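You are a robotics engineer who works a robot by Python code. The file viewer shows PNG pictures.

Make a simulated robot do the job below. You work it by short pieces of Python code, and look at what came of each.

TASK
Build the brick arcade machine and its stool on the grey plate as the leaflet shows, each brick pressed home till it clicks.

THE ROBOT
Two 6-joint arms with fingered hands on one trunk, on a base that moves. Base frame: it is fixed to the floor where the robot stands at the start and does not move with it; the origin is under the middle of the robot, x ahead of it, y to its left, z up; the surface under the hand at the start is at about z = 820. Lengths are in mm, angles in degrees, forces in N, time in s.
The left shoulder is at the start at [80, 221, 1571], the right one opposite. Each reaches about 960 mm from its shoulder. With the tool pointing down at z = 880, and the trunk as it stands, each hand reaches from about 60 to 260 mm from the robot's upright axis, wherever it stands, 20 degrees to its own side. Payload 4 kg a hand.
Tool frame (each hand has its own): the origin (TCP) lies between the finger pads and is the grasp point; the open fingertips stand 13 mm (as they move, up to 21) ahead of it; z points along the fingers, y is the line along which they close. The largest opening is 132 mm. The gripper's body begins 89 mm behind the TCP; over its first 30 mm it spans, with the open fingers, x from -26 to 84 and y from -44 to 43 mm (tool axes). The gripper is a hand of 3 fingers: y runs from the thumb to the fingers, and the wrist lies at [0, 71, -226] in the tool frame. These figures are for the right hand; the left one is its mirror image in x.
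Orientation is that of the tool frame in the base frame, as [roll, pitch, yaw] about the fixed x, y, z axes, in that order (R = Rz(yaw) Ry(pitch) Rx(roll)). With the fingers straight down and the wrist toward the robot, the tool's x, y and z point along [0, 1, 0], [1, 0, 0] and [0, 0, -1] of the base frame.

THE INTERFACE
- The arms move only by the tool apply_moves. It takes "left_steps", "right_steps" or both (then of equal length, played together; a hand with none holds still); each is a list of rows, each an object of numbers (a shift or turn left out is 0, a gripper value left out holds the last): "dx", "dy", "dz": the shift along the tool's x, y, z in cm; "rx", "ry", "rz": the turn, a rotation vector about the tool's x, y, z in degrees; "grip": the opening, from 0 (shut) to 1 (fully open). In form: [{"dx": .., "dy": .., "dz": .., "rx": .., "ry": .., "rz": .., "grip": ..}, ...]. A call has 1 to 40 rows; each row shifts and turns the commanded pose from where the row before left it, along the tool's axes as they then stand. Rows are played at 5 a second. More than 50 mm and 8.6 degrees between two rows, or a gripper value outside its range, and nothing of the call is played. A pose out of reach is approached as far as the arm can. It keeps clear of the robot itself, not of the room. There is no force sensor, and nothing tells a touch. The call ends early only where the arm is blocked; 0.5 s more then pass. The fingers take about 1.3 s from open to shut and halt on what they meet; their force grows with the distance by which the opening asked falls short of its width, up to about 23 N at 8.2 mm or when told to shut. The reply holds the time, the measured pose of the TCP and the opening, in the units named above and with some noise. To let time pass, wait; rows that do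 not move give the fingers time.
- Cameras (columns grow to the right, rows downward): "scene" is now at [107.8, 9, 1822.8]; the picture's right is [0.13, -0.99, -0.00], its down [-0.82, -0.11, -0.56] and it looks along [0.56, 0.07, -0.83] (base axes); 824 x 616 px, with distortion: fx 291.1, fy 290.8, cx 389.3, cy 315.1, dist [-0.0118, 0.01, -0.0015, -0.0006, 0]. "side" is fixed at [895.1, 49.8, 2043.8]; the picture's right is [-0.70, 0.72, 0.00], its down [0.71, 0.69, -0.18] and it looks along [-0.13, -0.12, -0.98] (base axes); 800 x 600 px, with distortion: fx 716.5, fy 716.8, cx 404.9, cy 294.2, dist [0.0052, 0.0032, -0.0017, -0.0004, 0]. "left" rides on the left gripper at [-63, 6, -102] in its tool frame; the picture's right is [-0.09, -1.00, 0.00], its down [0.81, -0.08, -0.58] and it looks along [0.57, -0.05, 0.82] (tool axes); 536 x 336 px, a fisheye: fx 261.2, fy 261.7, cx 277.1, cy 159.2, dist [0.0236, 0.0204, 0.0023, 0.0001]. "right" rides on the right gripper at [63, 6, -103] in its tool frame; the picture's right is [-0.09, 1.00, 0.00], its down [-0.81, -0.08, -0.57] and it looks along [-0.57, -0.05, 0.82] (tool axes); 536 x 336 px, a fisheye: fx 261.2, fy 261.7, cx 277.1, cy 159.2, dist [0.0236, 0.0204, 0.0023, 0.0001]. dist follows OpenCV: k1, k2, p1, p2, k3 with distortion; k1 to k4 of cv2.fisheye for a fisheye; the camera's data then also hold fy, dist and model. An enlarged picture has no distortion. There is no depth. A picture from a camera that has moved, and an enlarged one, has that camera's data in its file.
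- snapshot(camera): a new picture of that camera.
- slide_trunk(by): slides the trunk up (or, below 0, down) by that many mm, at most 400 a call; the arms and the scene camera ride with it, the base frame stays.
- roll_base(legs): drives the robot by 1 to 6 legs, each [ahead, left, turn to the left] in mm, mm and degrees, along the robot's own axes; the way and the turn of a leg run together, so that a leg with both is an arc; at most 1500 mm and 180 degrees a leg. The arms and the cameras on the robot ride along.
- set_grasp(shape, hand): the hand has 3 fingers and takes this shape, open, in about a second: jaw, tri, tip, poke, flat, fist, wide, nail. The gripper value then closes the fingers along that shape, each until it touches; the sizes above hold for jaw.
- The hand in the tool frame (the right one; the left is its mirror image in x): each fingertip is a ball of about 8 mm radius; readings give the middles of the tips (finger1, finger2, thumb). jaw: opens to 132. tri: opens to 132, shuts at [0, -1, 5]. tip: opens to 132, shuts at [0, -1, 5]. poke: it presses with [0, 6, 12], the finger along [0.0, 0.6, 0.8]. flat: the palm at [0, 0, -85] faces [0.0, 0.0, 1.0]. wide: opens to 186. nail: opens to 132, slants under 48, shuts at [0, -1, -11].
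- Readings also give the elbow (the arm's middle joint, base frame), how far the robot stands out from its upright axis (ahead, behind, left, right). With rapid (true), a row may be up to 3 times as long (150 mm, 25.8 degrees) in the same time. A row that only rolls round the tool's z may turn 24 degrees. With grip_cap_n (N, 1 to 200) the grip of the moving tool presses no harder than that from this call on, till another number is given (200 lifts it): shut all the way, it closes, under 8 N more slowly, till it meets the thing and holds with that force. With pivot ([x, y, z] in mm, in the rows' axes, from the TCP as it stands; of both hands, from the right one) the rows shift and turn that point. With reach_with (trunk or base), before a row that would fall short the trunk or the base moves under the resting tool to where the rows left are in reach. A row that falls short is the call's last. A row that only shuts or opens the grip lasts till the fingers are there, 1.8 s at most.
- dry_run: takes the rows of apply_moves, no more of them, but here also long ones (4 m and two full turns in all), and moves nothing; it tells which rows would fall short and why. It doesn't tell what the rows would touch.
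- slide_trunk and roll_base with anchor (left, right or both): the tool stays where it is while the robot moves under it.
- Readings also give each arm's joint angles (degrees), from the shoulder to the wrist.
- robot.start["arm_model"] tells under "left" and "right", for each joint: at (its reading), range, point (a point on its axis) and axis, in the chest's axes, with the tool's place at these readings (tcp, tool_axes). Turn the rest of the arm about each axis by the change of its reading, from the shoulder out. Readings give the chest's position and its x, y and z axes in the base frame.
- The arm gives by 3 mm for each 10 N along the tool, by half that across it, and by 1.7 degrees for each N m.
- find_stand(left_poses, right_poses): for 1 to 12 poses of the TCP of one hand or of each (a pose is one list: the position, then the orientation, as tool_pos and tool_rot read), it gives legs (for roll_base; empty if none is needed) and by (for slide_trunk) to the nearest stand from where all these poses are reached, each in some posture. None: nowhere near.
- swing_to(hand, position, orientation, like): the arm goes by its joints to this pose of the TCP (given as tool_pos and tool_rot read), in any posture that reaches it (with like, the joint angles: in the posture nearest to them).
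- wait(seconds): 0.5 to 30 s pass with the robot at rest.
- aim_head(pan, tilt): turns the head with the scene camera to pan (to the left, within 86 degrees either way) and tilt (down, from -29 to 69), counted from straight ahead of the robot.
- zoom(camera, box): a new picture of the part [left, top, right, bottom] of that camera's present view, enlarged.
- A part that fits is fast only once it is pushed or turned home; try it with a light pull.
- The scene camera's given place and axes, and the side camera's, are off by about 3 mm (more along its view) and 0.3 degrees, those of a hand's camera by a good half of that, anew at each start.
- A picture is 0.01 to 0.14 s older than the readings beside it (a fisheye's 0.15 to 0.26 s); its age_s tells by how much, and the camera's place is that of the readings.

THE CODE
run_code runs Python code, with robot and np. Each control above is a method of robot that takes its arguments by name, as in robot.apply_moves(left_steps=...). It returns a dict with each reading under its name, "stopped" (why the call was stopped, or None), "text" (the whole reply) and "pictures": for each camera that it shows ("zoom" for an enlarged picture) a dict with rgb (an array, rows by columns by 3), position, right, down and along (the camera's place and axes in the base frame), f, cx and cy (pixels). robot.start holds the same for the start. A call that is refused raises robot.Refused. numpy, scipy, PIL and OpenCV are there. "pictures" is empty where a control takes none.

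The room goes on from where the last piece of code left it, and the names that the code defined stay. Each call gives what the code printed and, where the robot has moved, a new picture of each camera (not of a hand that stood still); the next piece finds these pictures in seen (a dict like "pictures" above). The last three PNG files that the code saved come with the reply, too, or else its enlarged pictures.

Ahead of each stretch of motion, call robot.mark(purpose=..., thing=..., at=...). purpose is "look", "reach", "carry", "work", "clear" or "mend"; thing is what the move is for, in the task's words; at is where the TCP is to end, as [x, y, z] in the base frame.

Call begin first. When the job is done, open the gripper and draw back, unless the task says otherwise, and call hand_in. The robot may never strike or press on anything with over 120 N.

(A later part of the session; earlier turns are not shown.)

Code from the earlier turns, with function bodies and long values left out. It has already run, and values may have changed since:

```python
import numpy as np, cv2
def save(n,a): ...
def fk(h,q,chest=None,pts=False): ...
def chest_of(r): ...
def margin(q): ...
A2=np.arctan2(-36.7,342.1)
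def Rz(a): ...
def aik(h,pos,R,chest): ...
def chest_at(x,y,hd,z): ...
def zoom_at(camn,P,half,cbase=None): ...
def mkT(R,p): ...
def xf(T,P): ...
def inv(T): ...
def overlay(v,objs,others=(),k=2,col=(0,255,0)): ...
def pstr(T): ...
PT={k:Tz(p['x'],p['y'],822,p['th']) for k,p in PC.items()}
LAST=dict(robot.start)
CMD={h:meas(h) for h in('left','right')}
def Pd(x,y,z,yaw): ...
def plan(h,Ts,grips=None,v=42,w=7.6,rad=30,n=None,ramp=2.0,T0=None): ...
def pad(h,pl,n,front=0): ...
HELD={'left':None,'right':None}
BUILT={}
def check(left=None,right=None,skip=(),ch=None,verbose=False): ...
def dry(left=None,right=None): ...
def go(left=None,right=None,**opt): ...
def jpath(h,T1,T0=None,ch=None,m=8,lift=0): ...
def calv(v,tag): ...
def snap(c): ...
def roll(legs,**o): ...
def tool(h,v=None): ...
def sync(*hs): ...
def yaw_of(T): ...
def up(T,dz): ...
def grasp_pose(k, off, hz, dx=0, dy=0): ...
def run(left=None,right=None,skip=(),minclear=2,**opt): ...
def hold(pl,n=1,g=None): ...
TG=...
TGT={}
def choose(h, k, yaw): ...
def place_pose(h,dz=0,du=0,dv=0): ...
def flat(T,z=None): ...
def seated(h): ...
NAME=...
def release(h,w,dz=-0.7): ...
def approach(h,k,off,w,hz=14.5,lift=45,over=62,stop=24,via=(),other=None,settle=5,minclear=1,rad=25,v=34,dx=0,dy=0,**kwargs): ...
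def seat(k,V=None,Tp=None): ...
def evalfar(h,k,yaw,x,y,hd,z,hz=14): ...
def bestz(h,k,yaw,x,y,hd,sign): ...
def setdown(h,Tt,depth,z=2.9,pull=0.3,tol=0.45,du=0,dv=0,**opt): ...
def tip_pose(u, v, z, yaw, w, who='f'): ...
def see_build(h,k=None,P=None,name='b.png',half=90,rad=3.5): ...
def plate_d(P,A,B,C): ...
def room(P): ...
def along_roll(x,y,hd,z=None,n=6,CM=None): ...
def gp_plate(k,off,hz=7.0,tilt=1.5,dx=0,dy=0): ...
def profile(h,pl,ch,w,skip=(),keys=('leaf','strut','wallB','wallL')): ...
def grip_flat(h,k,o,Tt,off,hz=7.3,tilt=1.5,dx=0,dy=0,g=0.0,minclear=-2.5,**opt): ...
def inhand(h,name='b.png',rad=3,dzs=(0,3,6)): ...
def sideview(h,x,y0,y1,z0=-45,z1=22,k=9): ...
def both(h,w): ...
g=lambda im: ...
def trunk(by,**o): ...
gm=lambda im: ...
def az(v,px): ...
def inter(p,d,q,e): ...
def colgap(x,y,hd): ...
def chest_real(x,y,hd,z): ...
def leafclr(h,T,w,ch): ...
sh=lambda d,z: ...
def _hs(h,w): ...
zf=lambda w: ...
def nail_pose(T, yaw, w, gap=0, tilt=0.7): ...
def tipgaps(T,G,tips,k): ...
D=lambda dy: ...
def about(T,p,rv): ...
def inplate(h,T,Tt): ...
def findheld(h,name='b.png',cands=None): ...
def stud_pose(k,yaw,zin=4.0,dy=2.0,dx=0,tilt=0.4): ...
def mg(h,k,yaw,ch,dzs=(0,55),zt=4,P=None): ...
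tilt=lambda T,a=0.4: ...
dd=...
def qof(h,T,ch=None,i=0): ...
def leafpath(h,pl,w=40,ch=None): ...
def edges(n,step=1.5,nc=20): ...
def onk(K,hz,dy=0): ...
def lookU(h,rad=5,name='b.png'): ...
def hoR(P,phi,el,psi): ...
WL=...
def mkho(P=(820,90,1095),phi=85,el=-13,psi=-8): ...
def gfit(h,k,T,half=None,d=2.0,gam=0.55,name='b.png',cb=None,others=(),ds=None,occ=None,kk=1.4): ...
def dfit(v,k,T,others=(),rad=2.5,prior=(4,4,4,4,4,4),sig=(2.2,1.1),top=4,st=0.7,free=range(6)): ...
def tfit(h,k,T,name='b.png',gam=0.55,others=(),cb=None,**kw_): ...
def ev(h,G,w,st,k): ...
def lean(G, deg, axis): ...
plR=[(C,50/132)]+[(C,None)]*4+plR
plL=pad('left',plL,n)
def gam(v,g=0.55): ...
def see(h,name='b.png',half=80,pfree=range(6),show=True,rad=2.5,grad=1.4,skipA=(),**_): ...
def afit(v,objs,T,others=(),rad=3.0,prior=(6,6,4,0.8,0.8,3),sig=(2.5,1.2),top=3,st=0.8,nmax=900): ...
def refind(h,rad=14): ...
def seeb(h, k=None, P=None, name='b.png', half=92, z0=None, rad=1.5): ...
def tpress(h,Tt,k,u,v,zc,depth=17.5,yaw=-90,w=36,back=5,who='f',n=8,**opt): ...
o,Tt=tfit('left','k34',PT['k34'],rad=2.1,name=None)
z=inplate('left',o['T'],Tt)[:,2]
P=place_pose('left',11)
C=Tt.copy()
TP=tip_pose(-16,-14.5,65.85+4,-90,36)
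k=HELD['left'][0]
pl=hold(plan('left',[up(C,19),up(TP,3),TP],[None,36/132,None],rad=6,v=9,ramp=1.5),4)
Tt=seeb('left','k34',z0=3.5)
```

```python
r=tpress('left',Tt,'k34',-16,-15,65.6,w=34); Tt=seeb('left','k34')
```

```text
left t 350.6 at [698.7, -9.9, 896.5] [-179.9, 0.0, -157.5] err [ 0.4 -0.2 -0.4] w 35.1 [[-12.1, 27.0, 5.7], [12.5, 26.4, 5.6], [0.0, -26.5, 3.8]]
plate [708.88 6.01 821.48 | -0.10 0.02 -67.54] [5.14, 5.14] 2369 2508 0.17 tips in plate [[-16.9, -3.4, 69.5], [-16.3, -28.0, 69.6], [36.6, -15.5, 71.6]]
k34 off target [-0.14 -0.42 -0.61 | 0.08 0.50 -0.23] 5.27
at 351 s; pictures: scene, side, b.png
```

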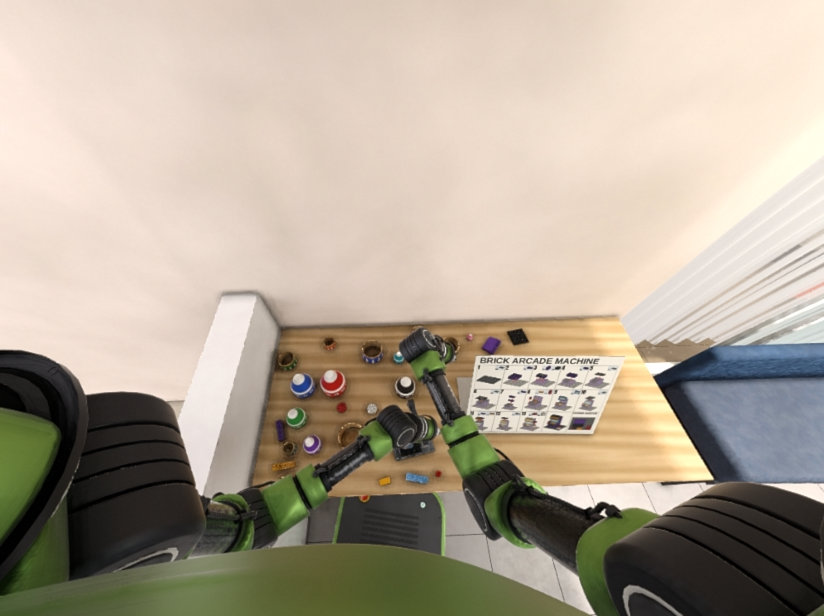

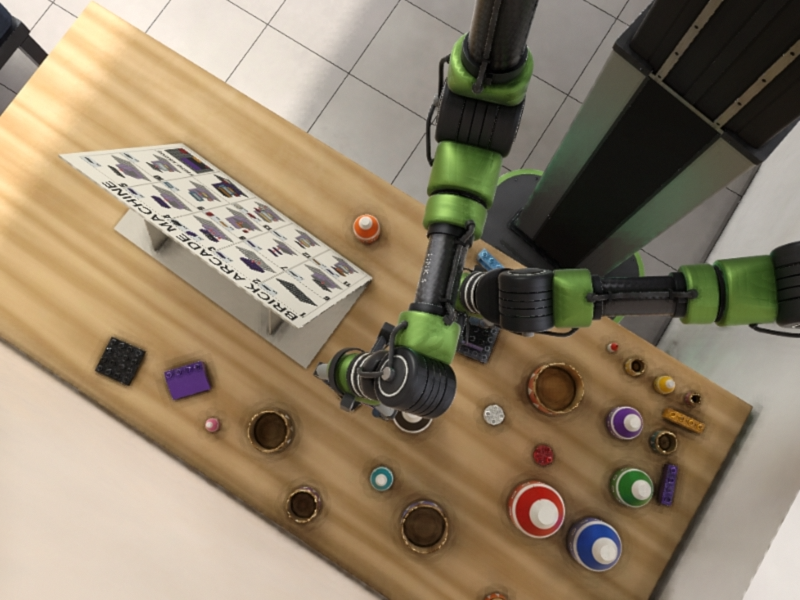

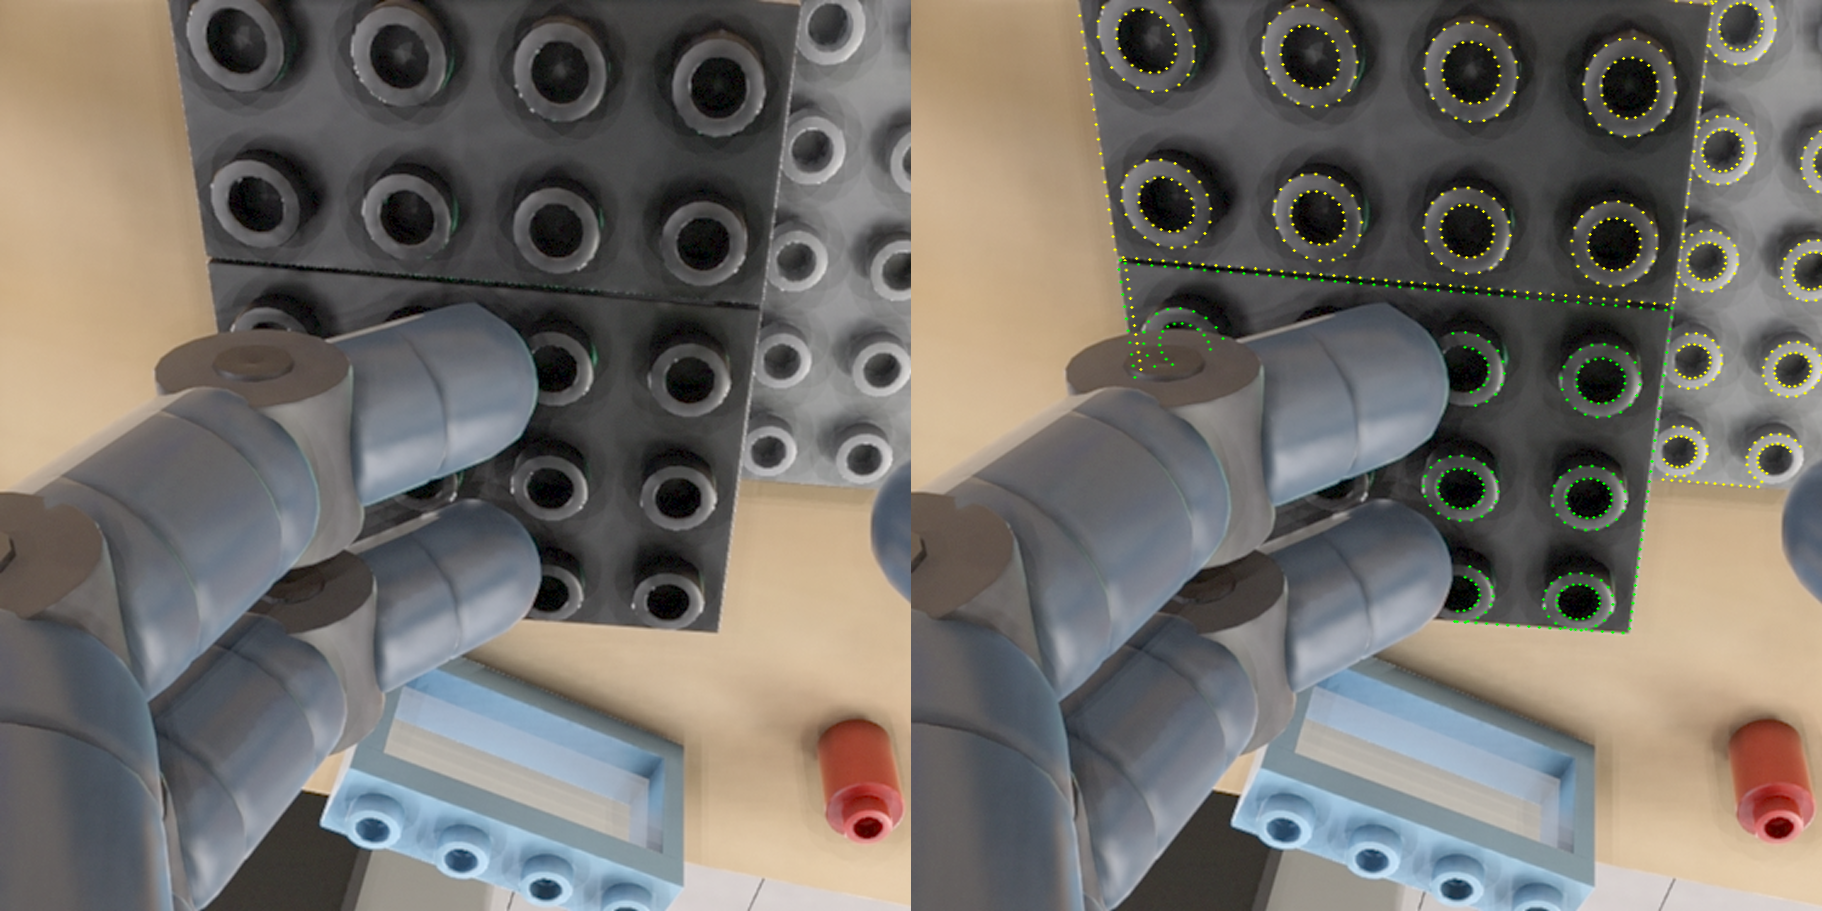

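```python
CMD['left']=Tt; ch=chest_of(LAST)
a=snap('side'); vs=calv(zoom_at('side',np.array([620,390,830.]),100,a),'side'); save('b.png',overlay(vs,[('p14L',PT['p14L']),('o14',PT['o14'])],k=1.4))
for k in('p14L','o14'):
  res=[]
  for off,w in((0,24),(180,24),(90,72),(-90,72)):
    for dx in((-18,-12,-6,0,6,12,18) if w<50 else (0,)):
      for ly in(-15,-8,0,8,15):
        for lx in((-20,-10,0,10,20) if w>50 else (-10,0,10)):
            G0=grasp_pose(k,off,13.5,dx=dx); G=about(G0,[0,0,4.6],[lx*(w<50),ly,0])
            if w>50 and lx: continue
            cs=[check(left=[(up(G,d),w/132)],skip=(k,))['left'] for d in(0,30,70)]; c=min(cs,key=lambda c:c['clear'][0]); m=min(c['margin'][0] for c in cs)
            if m>8: res.append((c['clear'][0]-0.15*abs(ly)-0.2*abs(lx)-0.1*abs(dx),off,dx,ly,lx,round(yaw_of(G0)),c['clear'][:3],m,cs[0]['q']))
  res.sort(key=lambda r:-r[0]); print(k)
  for r_ in res[:10]: print('  ',r_[1:])
```

```text
p14L
   (0, -18, 15, 0, 30, (3.7, 'doll6', 'fing'), 37, [23, -25, 93, -46, -66, -61])
   (0, -18, 8, 0, 30, (1.1, 'doll6', 'fing'), 35, [24, -21, 92, -43, -72, -68])
   (0, -18, 15, -10, 30, (3.6, 'wallL', 'fing'), 37, [36, -25, 95, -34, -56, -76])
   (0, -12, 15, -10, 30, (1.8, 'wallL', 'fing'), 38, [36, -24, 94, -34, -57, -76])
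   (0, -12, 15, 0, 30, (-0.5, 'doll6', 'fing'), 38, [23, -24, 92, -46, -66, -61])
   (0, -18, 8, -10, 30, (0.3, 'wallL', 'palm'), 39, [35, -22, 94, -33, -64, -82])
   (0, -6, 15, -10, 30, (-0.1, 'wallL', 'fing'), 39, [36, -24, 94, -34, -57, -76])
   (0, -18, 0, 0, 30, (-3.2, 'doll6', 'fing'), 28, [24, -17, 89, -41, -78, -75])
   (0, -12, 8, 0, 30, (-2.8, 'doll6', 'fing'), 35, [24, -20, 91, -43, -72, -69])
   (0, -12, 8, -10, 30, (-1.6, 'wallL', 'palm'), 39, [35, -21, 93, -33, -65, -82])
o14
   (90, 0, 0, 0, 19, (5.5, 'doll15', 'fing'), 30, [25, -31, 98, -44, -67, -80])
   (90, 0, -8, 0, 19, (6.0, 'doll15', 'fing'), 32, [24, -27, 95, -42, -75, -86])
   (90, 0, -15, 0, 19, (5.1, 'doll7', 'fing'), 25, [23, -23, 91, -42, -82, -90])
   (90, 0, 8, 0, 19, (3.4, 'doll15', 'fing'), 26, [27, -35, 99, -47, -58, -74])
   (90, 0, 15, 0, 19, (1.8, 'doll15', 'fing'), 22, [31, -38, 99, -51, -48, -67])
   (0, 0, 0, 0, -71, (-1.2, 'wallL', 'cam'), 27, [71, -35, 99, 45, -48, 100])
   (0, 0, -8, 0, -71, (-0.3, 'doll10', 'fing'), 23, [59, -38, 100, 41, -33, 106])
   (180, 18, 8, -10, 109, (2.1, 'doll16', 'fing'), 9, [41, -26, 96, -18, -96, -19])
   (0, 6, 0, 0, -71, (-2.5, 'doll10', 'fing'), 26, [69, -35, 99, 45, -46, 101])
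   (0, -6, -8, -10, -71, (0.6, 'doll10', 'fing'), 28, [48, -34, 100, 15, -38, 136])
at 351 s; pictures: b.png
```

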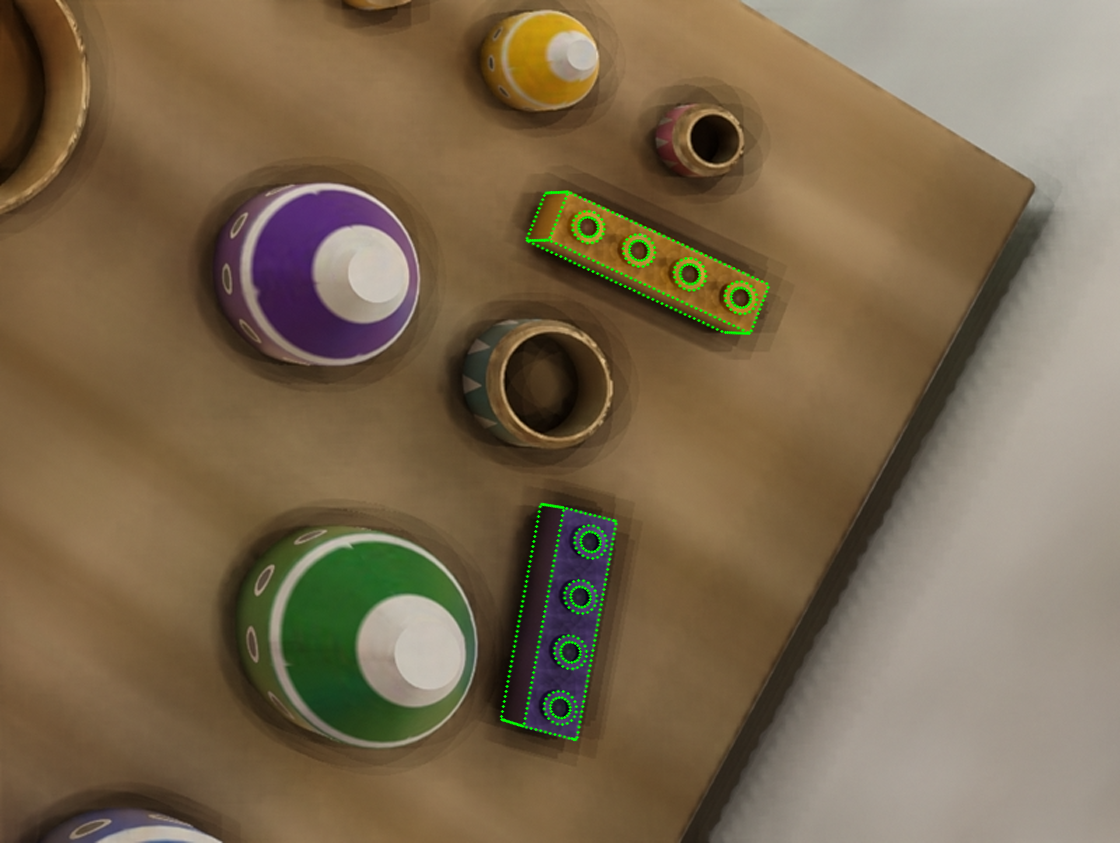

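```python
def envclr(h,G,w,k,ds=(0,25,60)):
    cs=[check(**{h:[(up(G,d),w/132)]},skip=(k,))[h] for d in ds]; return min(c['clear'][:3] for c in cs),min(c['margin'][0] for c in cs),cs[0]['q']
res=[]; k='p14L'
for off in(0,-7,-14,-21):
  w=24+abs(off)*0.35
  for dx in(-16,-11,-6,0):
    for ly in(0,6,12):
      for lx in(-8,-4,0,4):
        T=PT[k]; p=xf(T,[dx,0,13.5+4.6]); G=about(Pd(*p,yaw_of(T)+off)@D(0.6),[0,0,4.6],[lx,ly,0])
        c,m,q=envclr('left',G,w,k,ds=(0,40)); res.append((c[0]-0.12*abs(ly)-0.2*abs(lx)-0.12*abs(dx)-0.1*abs(off),off,dx,ly,lx,c,m,q))
res.sort(key=lambda r:-r[0])
for r_ in res[:14]: print(r_[1:])
for off in(90,-90):
  for ly in(-12,0,12):
    for lx in(-10,0,10):
        G=about(grasp_pose(k,off,14),[0,0,4.6],[lx,ly,0]); print(off,ly,lx,envclr('left',G,70,k))
```

```text
(0, -16, 12, -4, (3.3, 'doll6', 'fing'), 40, [28, -23, 93, -41, -65, -70])
(-7, -16, 12, 0, (2.9, 'doll6', 'fing'), 39, [25, -24, 93, -45, -62, -70])
(0, -16, 12, -8, (3.7, 'wallL', 'fing'), 40, [33, -24, 94, -36, -61, -76])
(-7, -16, 12, -4, (3.2, 'wallL', 'fing'), 39, [30, -24, 94, -41, -59, -76])
(-14, -16, 6, 0, (2.2, 'doll10', 'fing'), 41, [26, -22, 92, -44, -63, -81])
(-7, -16, 6, -4, (2.2, 'wallL', 'fing'), 42, [29, -21, 93, -39, -65, -81])
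(0, -16, 6, -8, (2.2, 'wallL', 'fing'), 42, [33, -20, 93, -35, -68, -80])
(0, -16, 12, 0, (1.2, 'doll6', 'fing'), 41, [24, -23, 92, -45, -68, -64])
(0, -16, 6, -4, (1.1, 'doll6', 'fing'), 40, [28, -20, 92, -39, -70, -75])
(-7, -16, 6, 0, (0.7, 'doll6', 'fing'), 42, [25, -21, 92, -43, -68, -76])
(0, -11, 12, -8, (1.6, 'doll6', 'fing'), 41, [33, -23, 94, -36, -61, -76])
(0, -11, 6, -8, (0.7, 'wallL', 'fing'), 42, [33, -20, 92, -34, -68, -80])
(-14, -16, 0, 0, (0.3, 'doll6', 'fing'), 41, [25, -19, 90, -43, -69, -86])
(0, -11, 12, -4, (0.3, 'doll6', 'fing'), 41, [28, -23, 93, -41, -65, -70])
90 -12 -10 ((-65.7, 'wallL', 'wrist'), -1, [48, -7, 81, -1, -106, -24])
90 -12 0 ((-75.7, 'wallL', 'wrist'), -9, [46, -1, 73, -3, -114, -22])
90 -12 10 ((-89.3, 'wallL', 'wrist'), -16, [44, 6, 61, -4, -119, -20])
90 0 -10 ((-21.5, 'wallL', 'wrist'), 1, [39, -10, 84, -6, -104, -11])
90 0 0 ((-34.5, 'wallL', 'wrist'), -8, [38, -3, 76, -7, -113, -10])
90 0 10 ((-46.8, 'wallL', 'wrist'), -15, [37, 4, 65, -8, -119, -9])
90 12 -10 ((-3.9, 'doll10', 'fing'), 1, [30, -10, 84, -11, -104, 3])
90 12 0 ((-2.3, 'doll10', 'fing'), -8, [30, -3, 76, -11, -112, 2])
90 12 10 ((-3.8, 'wallL', 'wrist'), -15, [30, 4, 64, -11, -119, 2])
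-90 -12 -10 ((-6.4, 'wallL', 'cam'), -8, [30, -19, 91, -13, -42, -179])
-90 -12 0 ((-9.0, 'doll10', 'fing'), -8, [31, -24, 93, -16, -29, -176])
-90 -12 10 ((-9.0, 'doll10', 'fing'), -6, [32, -28, 92, -23, -14, -168])
-90 0 -10 ((-30.5, 'wallL', 'cam'), 9, [42, -18, 92, 10, -44, 161])
-90 0 0 ((-24.2, 'wallL', 'cam'), 17, [45, -23, 93, 20, -33, 150])
-90 0 10 ((-17.9, 'wallL', 'cam'), 34, [49, -27, 93, 44, -23, 125])
-90 12 -10 ((-51.7, 'wallL', 'cam'), 20, [53, -16, 89, 28, -52, 146])
-90 12 0 ((-45.8, 'wallL', 'cam'), 32, [57, -20, 91, 40, -44, 133])
-90 12 10 ((-39.7, 'wallL', 'cam'), 38, [62, -24, 90, 58, -41, 113])
at 351 s; pictures: none, as the robot has not moved
```

```python
def g14(T,off=-5,dx=-15,ly=10,lx=-2,hz=13.5): return about(Pd(*xf(T,[dx,0,hz+4.6]),yaw_of(T)+off)@D(0.6),[0,0,4.6],[lx,ly,0])
G=g14(PT['p14L']); print(pstr(G),envclr('left',G,26,'p14L',ds=(0,10,20,30,45,60,90)))
for d in(0,10,20,30,45,60,90): print(d,check(left=[(up(G,d),26/132)],skip=('p14L',))['left']['clear'])
A0=Pd(700,15,945,-157); A1=up(G,125); A1[:3,3]+=[-5,-25,0]
WL=[A0]+jpath('left',A1,T0=A0,m=8,lift=10)+[up(G,62)]
plL=plan('left',WL,[None]*(len(WL)-2)+[26/132,None],rad=[25]+[40]*(len(WL)-3)+[25],v=38,w=8.0,ramp=2.5)
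print(len(plL),check(left=plL)); print([T[:3,3].round().tolist() for T,_ in plL[::3]]); print([qof('left',T).round().astype(int).tolist() for T,_ in plL[::3]])
sync('right'); choose('right','p14R',-157); P=place_pose('right',11)
plR=plan('right',[lean(Pd(800,5,955,-158),10,Rz(np.radians(-68))[:,0]),up(P,28),P],rad=[40,18],v=26,ramp=3); print(len(plR),check(right=plR))
plR=pad('right',plR,len(plL),front=len(plL)-len(plR)); print(check(plL,plR),dry(plL,plR)); save('b.png',np.zeros((8,8,3)))
```

```text
[652.89 423.85 840.02 | 177.98 -10.00 25.07] ((1.8, 'doll6', 'fing'), 35, [27, -23, 93, -42, -64, -73])
0 (1.8, 'doll6', 'fing', 0)
10 (3.1, 'doll6', 'fing', 0)
20 (4.9, 'wallL', 'fing', 0)
30 (4.9, 'wallL', 'fing', 0)
45 (4.9, 'wallL', 'fing', 0)
60 (4.9, 'wallL', 'fing', 0)
90 (4.9, 'wallL', 'fing', 0)
Traceback (most recent call last):
  File "code201", line 5, in <module>
    WL=[A0]+jpath('left',A1,T0=A0,m=8,lift=10)+[up(G,62)]
            ~~~~~^^^^^^^^^^^^^^^^^^^^^^^^^^^^^
  File "code24", line 4, in jpath
    q0=aik(h,T0[:3,3],T0[:3,:3],ch)[0][0]; q1=aik(h,T1[:3,3],T1[:3,:3],ch)[0][0]
       ~~~^^^^^^^^^^^^^^^^^^^^^^^^^
  File "code10", line 27, in aik
    out.append(wrap(np.degrees([s[0]*az,q2,q24-q2,s[1]*x,y,s[2]*z])))
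                    ~~~~~~~~~~^^^^^^^^^^^^^^^^^^^^^^^^^^^^^^^^^^^^^
ValueError: setting an array element with a sequence. The requested array has an inhomogeneous shape after 1 dimensions. The detected shape was (6,) + inhomogeneous part.
at 351 s; pictures: none, as the robot has not moved
```

```python
A1=0.0; ch=chest_of(LAST); qt=np.array([10,-15,90,30,-60,40.]); pos_,R_=fk('left',qt,ch); q_=aik('left',pos_,R_,ch)[0][0]; A1=float(np.radians(q_[1]-qt[1])); print(np.degrees(A1),np.degrees(A2))
for h in('left','right'):
    for qt in([10,-15,90,30,-60,40.],[-30,20,50,-40,-80,-70.]):
        pos_,R_=fk(h,np.array(qt),ch); print((aik(h,pos_,R_,ch)[0][0]-qt).round(2))
    print(qof(h,tool(h)).round(1),LAST[h+'_joint angles'])
SAFE={n:globals()[n] for n in('A1','A2','L1','L2','C0','TL','TR','BL','RL','WT','LIM','SG','RT0','D','I4','KW')}
def guard():
    for n,v_ in SAFE.items(): assert globals()[n] is v_, n
Aa=Pd(700,15,945,-157); Ab=up(G,125); Ab[:3,3]+=[-5,-25,0]
WL=[Aa]+jpath('left',Ab,T0=Aa,m=8,lift=10)+[up(G,62)]
plL=plan('left',WL,[None]*(len(WL)-2)+[26/132,None],rad=[25]+[40]*(len(WL)-3)+[25],v=38,w=8.0,ramp=2.5)
print(len(plL),check(left=plL)); print([T[:3,3].round().tolist() for T,_ in plL[::3]]); print([qof('left',T).round().astype(int).tolist() for T,_ in plL[::3]])
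sync('right'); choose('right','p14R',-157); P=place_pose('right',11)
plR=plan('right',[lean(Pd(800,5,955,-158),10,Rz(np.radians(-68))[:,0]),up(P,28),P],rad=[40,18],v=26,ramp=3); print(len(plR),check(right=plR))
plR=pad('right',plR,len(plL),front=len(plL)-len(plR)); print(check(plL,plR),dry(plL,plR)); save('b.png',np.zeros((8,8,3)))
```

```text
5.999268758771535 -6.123191179215671
[-0.05  0.    0.01  0.23  0.03 -0.15]
[ 0.11 -0.02 -0.01 -0.35  0.13  0.12]
[-46.1 -13.9  96.4  20.6 -46.3 147.3] [-46.8, -14.2, 0.0, 96.7, 20.0, -46.3, 148.2]
[-0.08  0.    0.    0.23  0.06 -0.12]
[ 0.11 -0.02  0.02 -0.34  0.12  0.11]
[-28.4   7.1  85.  -41.8 -91.1 -77. ] [-28.9, 6.6, 0.0, 85.9, -41.6, -91.7, -77.0]
33 {'left': {'n': 33, 'clear': (4.9, 'wallL', 'fing', 32), 'margin': (25, 0), 'jump': 9, 'q': [27, -26, 106, -40, -72, -80]}, 'arms': 39}
[[699.0, -6.0, 903.0], [724.0, 46.0, 948.0], [776.0, 114.0, 960.0], [815.0, 175.0, 981.0], [840.0, 225.0, 1003.0], [848.0, 264.0, 1017.0], [840.0, 296.0, 1018.0], [813.0, 325.0, 1006.0], [766.0, 354.0, 988.0], [700.0, 381.0, 972.0], [651.0, 413.0, 929.0]]
[[-46, -14, 98, 21, -47, 147], [-40, -18, 109, 18, -57, 137], [-33, -19, 110, 11, -60, 114], [-27, -21, 112, 5, -63, 89], [-20, -23, 113, -1, -66, 64], [-12, -24, 115, -8, -69, 39], [-5, -26, 116, -14, -73, 13], [2, -27, 117, -20, -76, -14], [10, -28, 118, -27, -78, -39], [17, -30, 119, -34, -81, -65], [25, -28, 112, -39, -76, -81]]
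12 {'right': {'n': 12, 'clear': (7.2, 'k24', 'held', 11), 'margin': (13, 8), 'jump': 4, 'q': [-54, -8, 91, -38, -99, -55]}, 'arms': -77}
{'left': {'n': 33, 'clear': (4.9, 'wallL', 'fing', 32), 'margin': (25, 0), 'jump': 9, 'q': [27, -26, 106, -40, -72, -80]}, 'right': {'n': 33, 'clear': (7.2, 'k24', 'held', 32), 'margin': (13, 29), 'jump': 4, 'q': [-54, -8, 91, -38, -99, -55]}, 'arms': 36} ["left hand would fall short: row 29, 30, 31, 32, 33 (row 29: the arm would meet the robot's body; short by 23.0 mm and 6.0 degrees; the last pose is in reach with the trunk moved by -250.0 mm; with reach_with the robot looks for a place from which the rows are in reach)"]
at 351 s; pictures: scene, side, b.png
```

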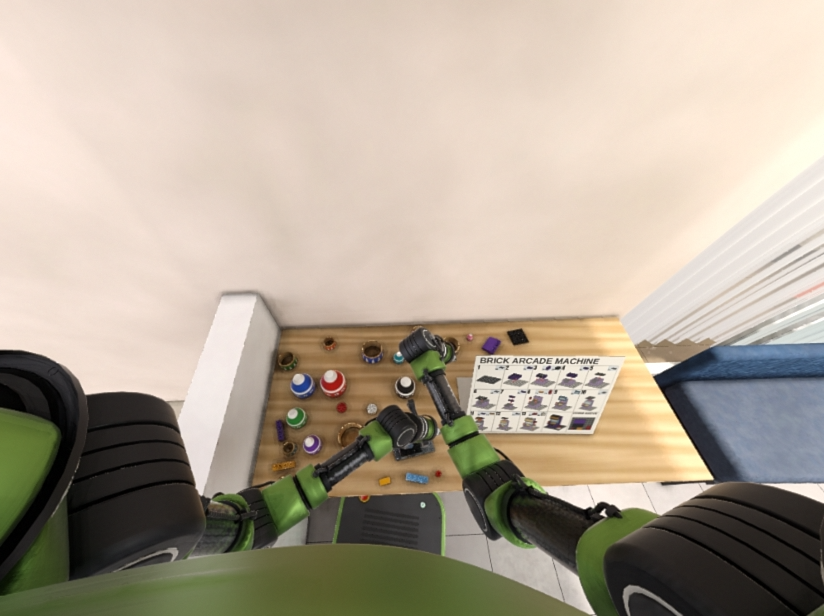

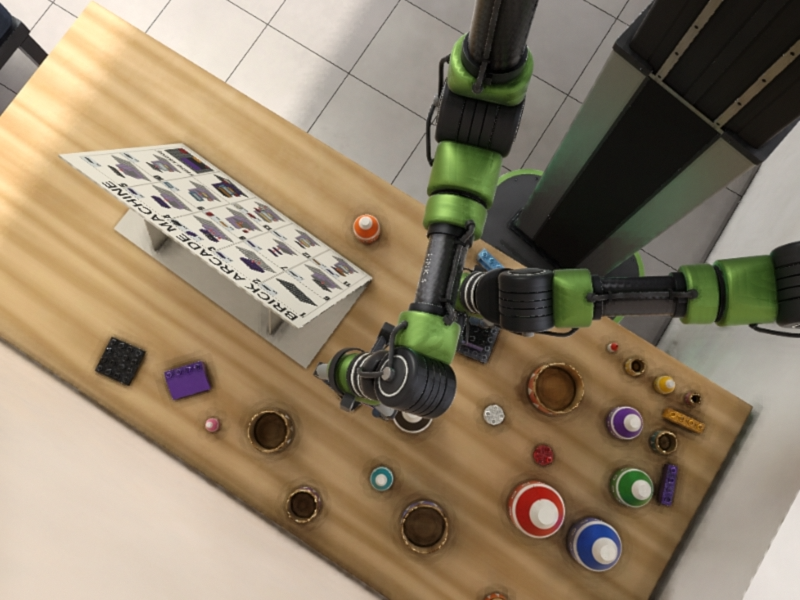

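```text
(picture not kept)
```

```python
def qok(h,q):
    q0=qof(h,CMD[h]); F=lambda q:mkT(*fk(h,q,chest_of(LAST))[::-1]); pl=[(F(q0+(q-q0)*t),None) for t in np.linspace(0,1,9)[1:]]
    d=dry(**{h:pl}); return d==['every row is in reach'],d
for q0_ in(-20,0,10,20,30,45,60):
    lo,hi=-60,-10
    for it in range(5):
        m=(lo+hi)/2; ok,d=qok('left',np.array([q0_,m,100,20,-60,120.]))
        if ok: hi=m
        else: lo=m; dd=d
    print(q0_,round(hi,1),dd[0][:120])
save('b.png',np.zeros((8,8,3)))
```

```text
-20 -56.9 left hand would fall short: row 6 (row 6: joint 6 at its end (1 is at the shoulder); short by 10.0 mm and 1.0 degrees; a
0 -56.9 left hand would fall short: row 6 (row 6: joint 6 at its end (1 is at the shoulder); short by 10.0 mm and 1.0 degrees; a
10 -56.9 left hand would fall short: row 6 (row 6: the arm can't take that pose from this posture; short by 10.0 mm and 1.0 degre
20 -25.6 left hand would fall short: row 8 (row 8: the arm would meet the robot's body; short by 3.0 mm and 0.0 degrees; no clear
30 -24.1 left hand would fall short: row 8 (row 8: the arm would meet the robot's body; short by 33.0 mm and 5.0 degrees; no clea
45 -24.1 left hand would fall short: row 8 (row 8: the arm would meet the robot's body; short by 8.0 mm and 1.0 degrees; no clear
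60 -25.6 left hand would fall short: row 7, 8 (row 7: the arm would meet the robot's body; short by 7.0 mm and 1.0 degrees; anoth
at 351 s; pictures: scene, side, b.png
```

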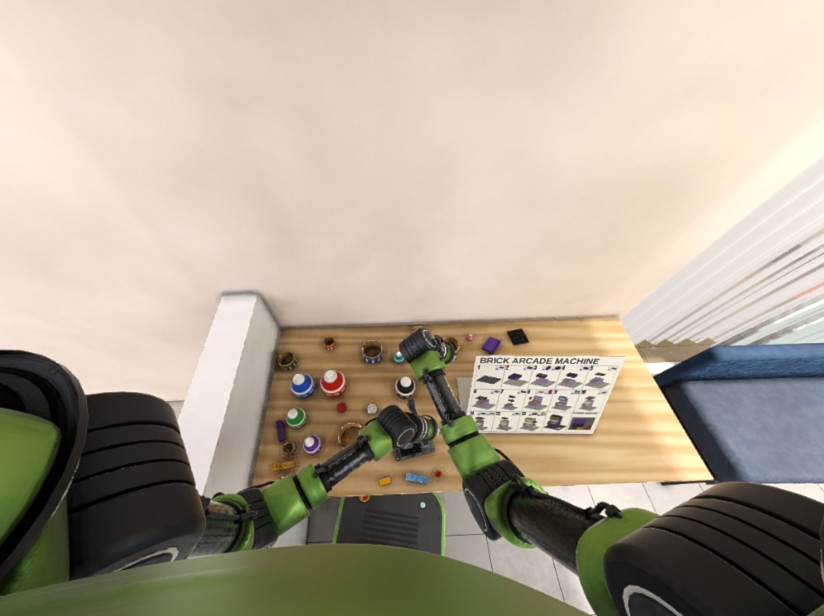

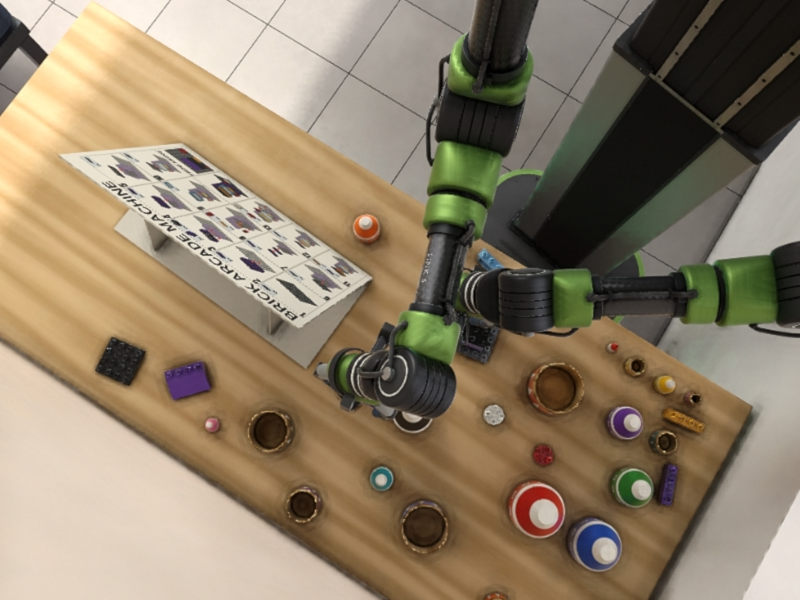

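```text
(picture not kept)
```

```python
zc=LAST['chest position'][2]
def qs(h,T,c2,ds=(0,60)):
    Q=[qof(h,up(T,d),c2) for d in ds]
    if any(q is None for q in Q): return None
    return (round(min(min(margin(q),q[2]) for q in Q)),int(np.sign(Q[0][3])),[round(Q[-1][0]),round(Q[-1][1])])
def PP(k,yaw,zt=15): p=xf(PT['plate'],TG[k][:3]); return Pd(p[0],p[1],p[2]+zt,yaw)
for st in[(340,45,2),(320,50,2),(300,60,2),(310,30,8)]:
    c2=chest_at(*st,zc); print(st)
    print('  p14R',qs('right',place_pose('right'),c2,(0,40)),'p14L',qs('left',G,c2,(0,100)),qs('left',PP('p14L',-67),c2),'o14',qs('left',grasp_pose('o14',90,13),c2,(0,100)),[(y,qs('left',PP('o14',y),c2)) for y in(-67,113,-157,23)])
    print('  win',[(h,y,qs(h,Pd(600,-22,855,y),c2)) for h in('left','right') for y in(-180.7,-0.7)],[(h,y,qs(h,PP('win',y,32),c2)) for h in('left','right') for y in(-157,23)])
    print('  otile',[(h,y,qs(h,Pd(579,71,825,y),c2)) for h in('left','right') for y in(-68,112)],[(h,y,qs(h,PP('otile',y,3),c2)) for h in('left','right') for y in(-67,113)])
```

```text
(340, 45, 2)
  p14R (17, -1, [-44, -5]) p14L (31, -1, [17, -21]) (34, -1, [-49, -3]) o14 (26, -1, [13, -30]) [(-67, (26, -1, [-56, -5])), (113, (-2, 1, [-36, 3])), (-157, (24, 1, [-40, -11])), (23, (-19, -1, [-49, 8]))]
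  win [('left', -180.7, (44, 1, [-51, -13])), ('left', -0.7, (-5, -1, [-65, 5])), ('right', -180.7, (-2, -1, [-50, -15])), ('right', -0.7, (37, 1, [-23, -28]))] [('left', -157, (28, 1, [-38, -10])), ('left', 23, (-14, -1, [-47, 9])), ('right', -157, (6, -1, [-45, -5])), ('right', 23, (22, 1, [-21, -9]))]
  otile [('left', -68, (35, -1, [-68, -19])), ('left', 112, (13, 1, [-38, -12])), ('right', -68, (41, -1, [-66, -21])), ('right', 112, (-1, 1, [-49, -4]))] [('left', -67, (32, -1, [-59, -3])), ('left', 113, (8, 1, [-40, 5])), ('right', -67, (11, -1, [-35, -24])), ('right', 113, (-14, 1, [-30, -3]))]
(320, 50, 2)
  p14R (19, -1, [-42, -3]) p14L (29, -1, [15, -18]) (35, -1, [-47, 0]) o14 (24, -1, [10, -27]) [(-67, (27, -1, [-54, -3])), (113, (-2, 1, [-35, 6])), (-157, (25, 1, [-39, -8])), (23, (-18, -1, [-48, 11]))]
  win [('left', -180.7, (46, 1, [-49, -11])), ('left', -0.7, (-4, -1, [-62, 7])), ('right', -180.7, (0, -1, [-46, -13])), ('right', -0.7, (39, 1, [-19, -26]))] [('left', -157, (30, 1, [-37, -7])), ('left', 23, (-13, -1, [-46, 12])), ('right', -157, (8, -1, [-42, -3])), ('right', 23, (20, 1, [-19, -7]))]
  otile [('left', -68, (37, -1, [-64, -17])), ('left', 112, (12, 1, [-37, -10])), ('right', -68, (46, -1, [-61, -20])), ('right', 112, (-2, 1, [-46, -2]))] [('left', -67, (33, -1, [-57, -1])), ('left', 113, (8, 1, [-38, 8])), ('right', -67, (6, -1, [-31, -22])), ('right', 113, (-14, 1, [-27, 0]))]
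(300, 60, 2)
  p14R (21, -1, [-38, -2]) p14L (26, -1, [12, -15]) (36, -1, [-46, 3]) o14 (20, -1, [6, -24]) [(-67, (29, -1, [-53, 0])), (113, (-2, 1, [-35, 10])), (-157, (26, 1, [-38, -5])), (23, (-17, -1, [-47, 15]))]
  win [('left', -180.7, (47, 1, [-48, -8])), ('left', -0.7, (-2, -1, [-61, 10])), ('right', -180.7, (2, -1, [-42, -12])), ('right', -0.7, (40, 1, [-15, -24]))] [('left', -157, (30, 1, [-36, -4])), ('left', 23, (-11, -1, [-45, 16])), ('right', -157, (10, -1, [-39, -2])), ('right', 23, (19, 1, [-16, -5]))]
  otile [('left', -68, (38, -1, [-61, -14])), ('left', 112, (11, 1, [-36, -6])), ('right', -68, (42, -1, [-56, -20])), ('right', 112, (-3, 1, [-43, -1]))] [('left', -67, (34, -1, [-56, 3])), ('left', 113, (8, 1, [-38, 11])), ('right', -67, (0, -1, [-27, -20])), ('right', 113, (-14, 1, [-25, 2]))]
(310, 30, 8)
  p14R (18, -1, [-38, -3]) p14L (28, -1, [10, -12]) (38, -1, [-48, 2]) o14 (23, -1, [6, -21]) [(-67, (31, -1, [-55, -1])), (113, (-4, 1, [-38, 10])), (-157, (30, 1, [-40, -5])), (23, (-16, -1, [-50, 14]))]
  win [('left', -180.7, (51, 1, [-49, -9])), ('left', -0.7, (-2, -1, [-64, 8])), ('right', -180.7, (-2, -1, [-43, -13])), ('right', -0.7, (38, 1, [-17, -27]))] [('left', -157, (35, 1, [-38, -4])), ('left', 23, (-10, -1, [-48, 15])), ('right', -157, (7, -1, [-38, -4])), ('right', 23, (22, 1, [-15, -8]))]
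  otile [('left', -68, (42, -1, [-62, -16])), ('left', 112, (9, 1, [-37, -6])), ('right', -68, (46, -1, [-59, -20])), ('right', 112, (-1, 1, [-43, -2]))] [('left', -67, (37, -1, [-58, 1])), ('left', 113, (6, 1, [-40, 11])), ('right', -67, (11, -1, [-29, -22])), ('right', 113, (-14, 1, [-24, -1]))]
at 351 s; pictures: none, as the robot has not moved
```

```python
Aa=Pd(700,15,945,-157); Ab=up(G,135); Ab[:3,3]+=[85,-55,0]
WL=[Aa]+jpath('left',Ab,T0=Aa,m=8,lift=0)
plL=plan('left',WL,[None]*(len(WL)-1)+[26/132],rad=[25]+[40]*(len(WL)-2),v=40,w=8.2,ramp=2.5)
RW=up(place_pose('right'),62); RW[:3,3]+=[85,-18,0]
plR=plan('right',[RW],v=18,ramp=3); plR=pad('right',plR,len(plL),front=len(plL)-len(plR)); print(check(plL,plR),dry(plL,plR)); print([T[:3,3].round().tolist() for T,_ in plL[::3]],pstr(RW))
print(along_roll(325,45,2,CM={'left':Ab,'right':RW})[:2]); save('b.png',np.zeros((8,8,3)))
```

```text
{'left': {'n': 30, 'clear': (14.2, 'k34', 'fing', 0), 'margin': (19, 28), 'jump': 9, 'q': [7, -18, 113, -39, -96, -74]}, 'right': {'n': 30, 'clear': (28.5, 'doll0', 'fing', 24), 'margin': (17, 28), 'jump': 2, 'q': [-41, -2, 94, -40, -98, -70]}, 'arms': 28} ['every row is in reach']
[[699.0, -6.0, 904.0], [726.0, 44.0, 947.0], [779.0, 101.0, 957.0], [824.0, 152.0, 975.0], [856.0, 192.0, 995.0], [874.0, 225.0, 1007.0], [874.0, 254.0, 1008.0], [856.0, 285.0, 998.0], [815.0, 321.0, 984.0], [755.0, 359.0, 976.0]] [811.01 10.29 951.14 | 179.78 8.62 -157.75]
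((40.7, 'wallL', 'fing'), (53.1, 'doll0', 'fing'))
at 351 s; pictures: scene, side, b.png
```

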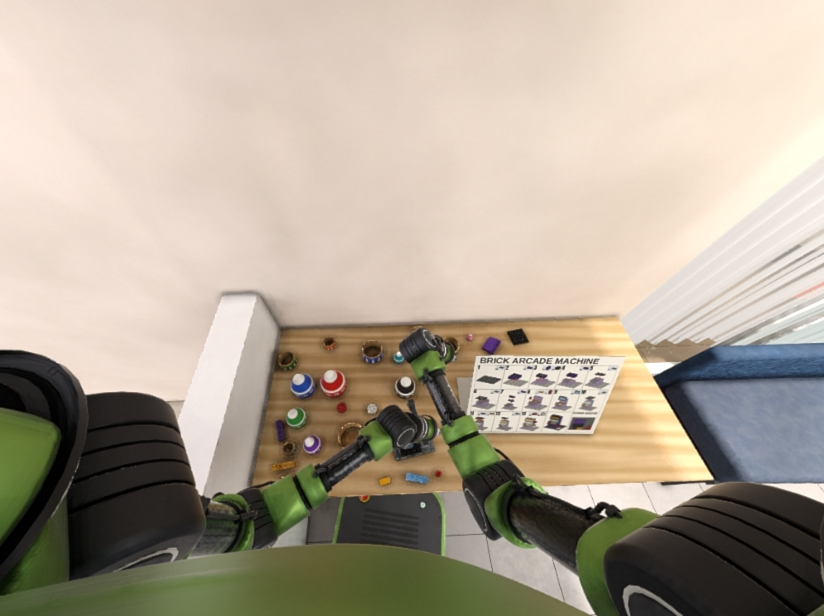

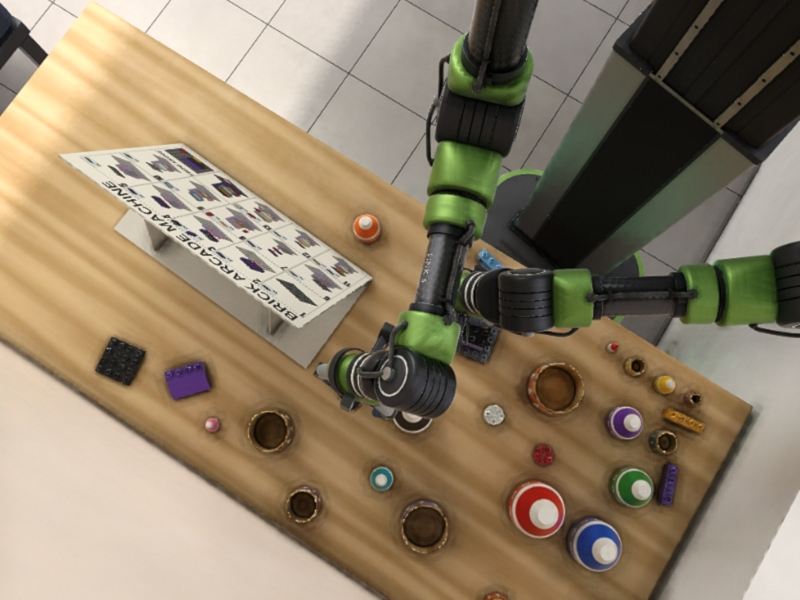

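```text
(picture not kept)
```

```python
Aa=Pd(685,70,950,-160)
WL=[up(CMD['left'],22),Aa]+jpath('left',Ab,T0=Aa,m=8,lift=0)
plL=plan('left',WL,[None]*(len(WL)-1)+[26/132],rad=[14]+[40]*(len(WL)-2),v=40,w=8.2,ramp=2.5)
plR=plan('right',[RW],v=18,ramp=3); plR=pad('right',plR,len(plL),front=len(plL)-len(plR))
Ar=[check(plL[i:i+1],plR[i:i+1])['arms'] for i in range(len(plL))]; print(Ar); assert min(Ar[1:])>45
robot.mark(purpose='reach',thing=NAME['p14L'],at=G[:3,3].round().tolist())
r=run(left=plL,right=plR)
robot.mark(purpose='carry',thing=NAME['p14R'],at=place_pose('right')[:3,3].round().tolist())
r=roll([[-76,17,0]]); guard()
sync(); Tt=seeb('right',P=(-16,8,51),half=80,rad=6)
```

```text
[49, 49, 70, 80, 76, 70, 65, 60, 57, 56, 57, 58, 62, 67, 74, 83, 94, 105, 108, 113, 114, 112, 109, 104, 101, 99, 101, 104, 105, 106]
{'left': {'n': 30, 'clear': (15.4, 'k34', 'fing', 0), 'margin': (19, 28), 'jump': 9, 'q': [7, -18, 113, -39, -96, -74]}, 'right': {'n': 30, 'clear': (28.5, 'doll0', 'fing', 24), 'margin': (17, 28), 'jump': 2, 'q': [-41, -2, 94, -40, -98, -70]}, 'arms': 49} 
left t 357.1 at [736.1, 367.7, 975.3] [177.8, -9.9, 24.9] err [-1.8 -1.2  0.3] w 27.6 [[-11.5, 20.5, 5.5], [11.9, 21.3, 4.5], [-0.5, -21.9, 4.5]]
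right t 357.1 at [811.0, 11.3, 951.0] [179.7, 8.4, -158.0] err [-0.   1.  -0.1] w 58.2 [[11.8, 37.7, 5.9], [-11.8, 37.1, 4.6], [0.2, -37.0, 4.1]]
[324.6, 44.9, 1.7] 358.9
left [663.3, 382.3, 973.7] [177.8, -9.9, 25.0] cmd [661.18 383.56 975.02 | 177.98 -10.00 24.97]
right [735.2, 27.0, 951.5] [179.7, 8.3, -158.0] cmd [733.68 24.87 951.14 | 179.78 8.62 -157.85]
plate [710.74 5.10 820.93 | -0.18 0.04 -67.73] [5.09, 5.09] 3506 3515 0.22 tips in plate [[-47.7, 20.6, 123.4], [-47.0, 43.8, 128.2], [27.0, 31.4, 126.5]]
at 359 s; pictures: scene, right, left, side, b.png
```

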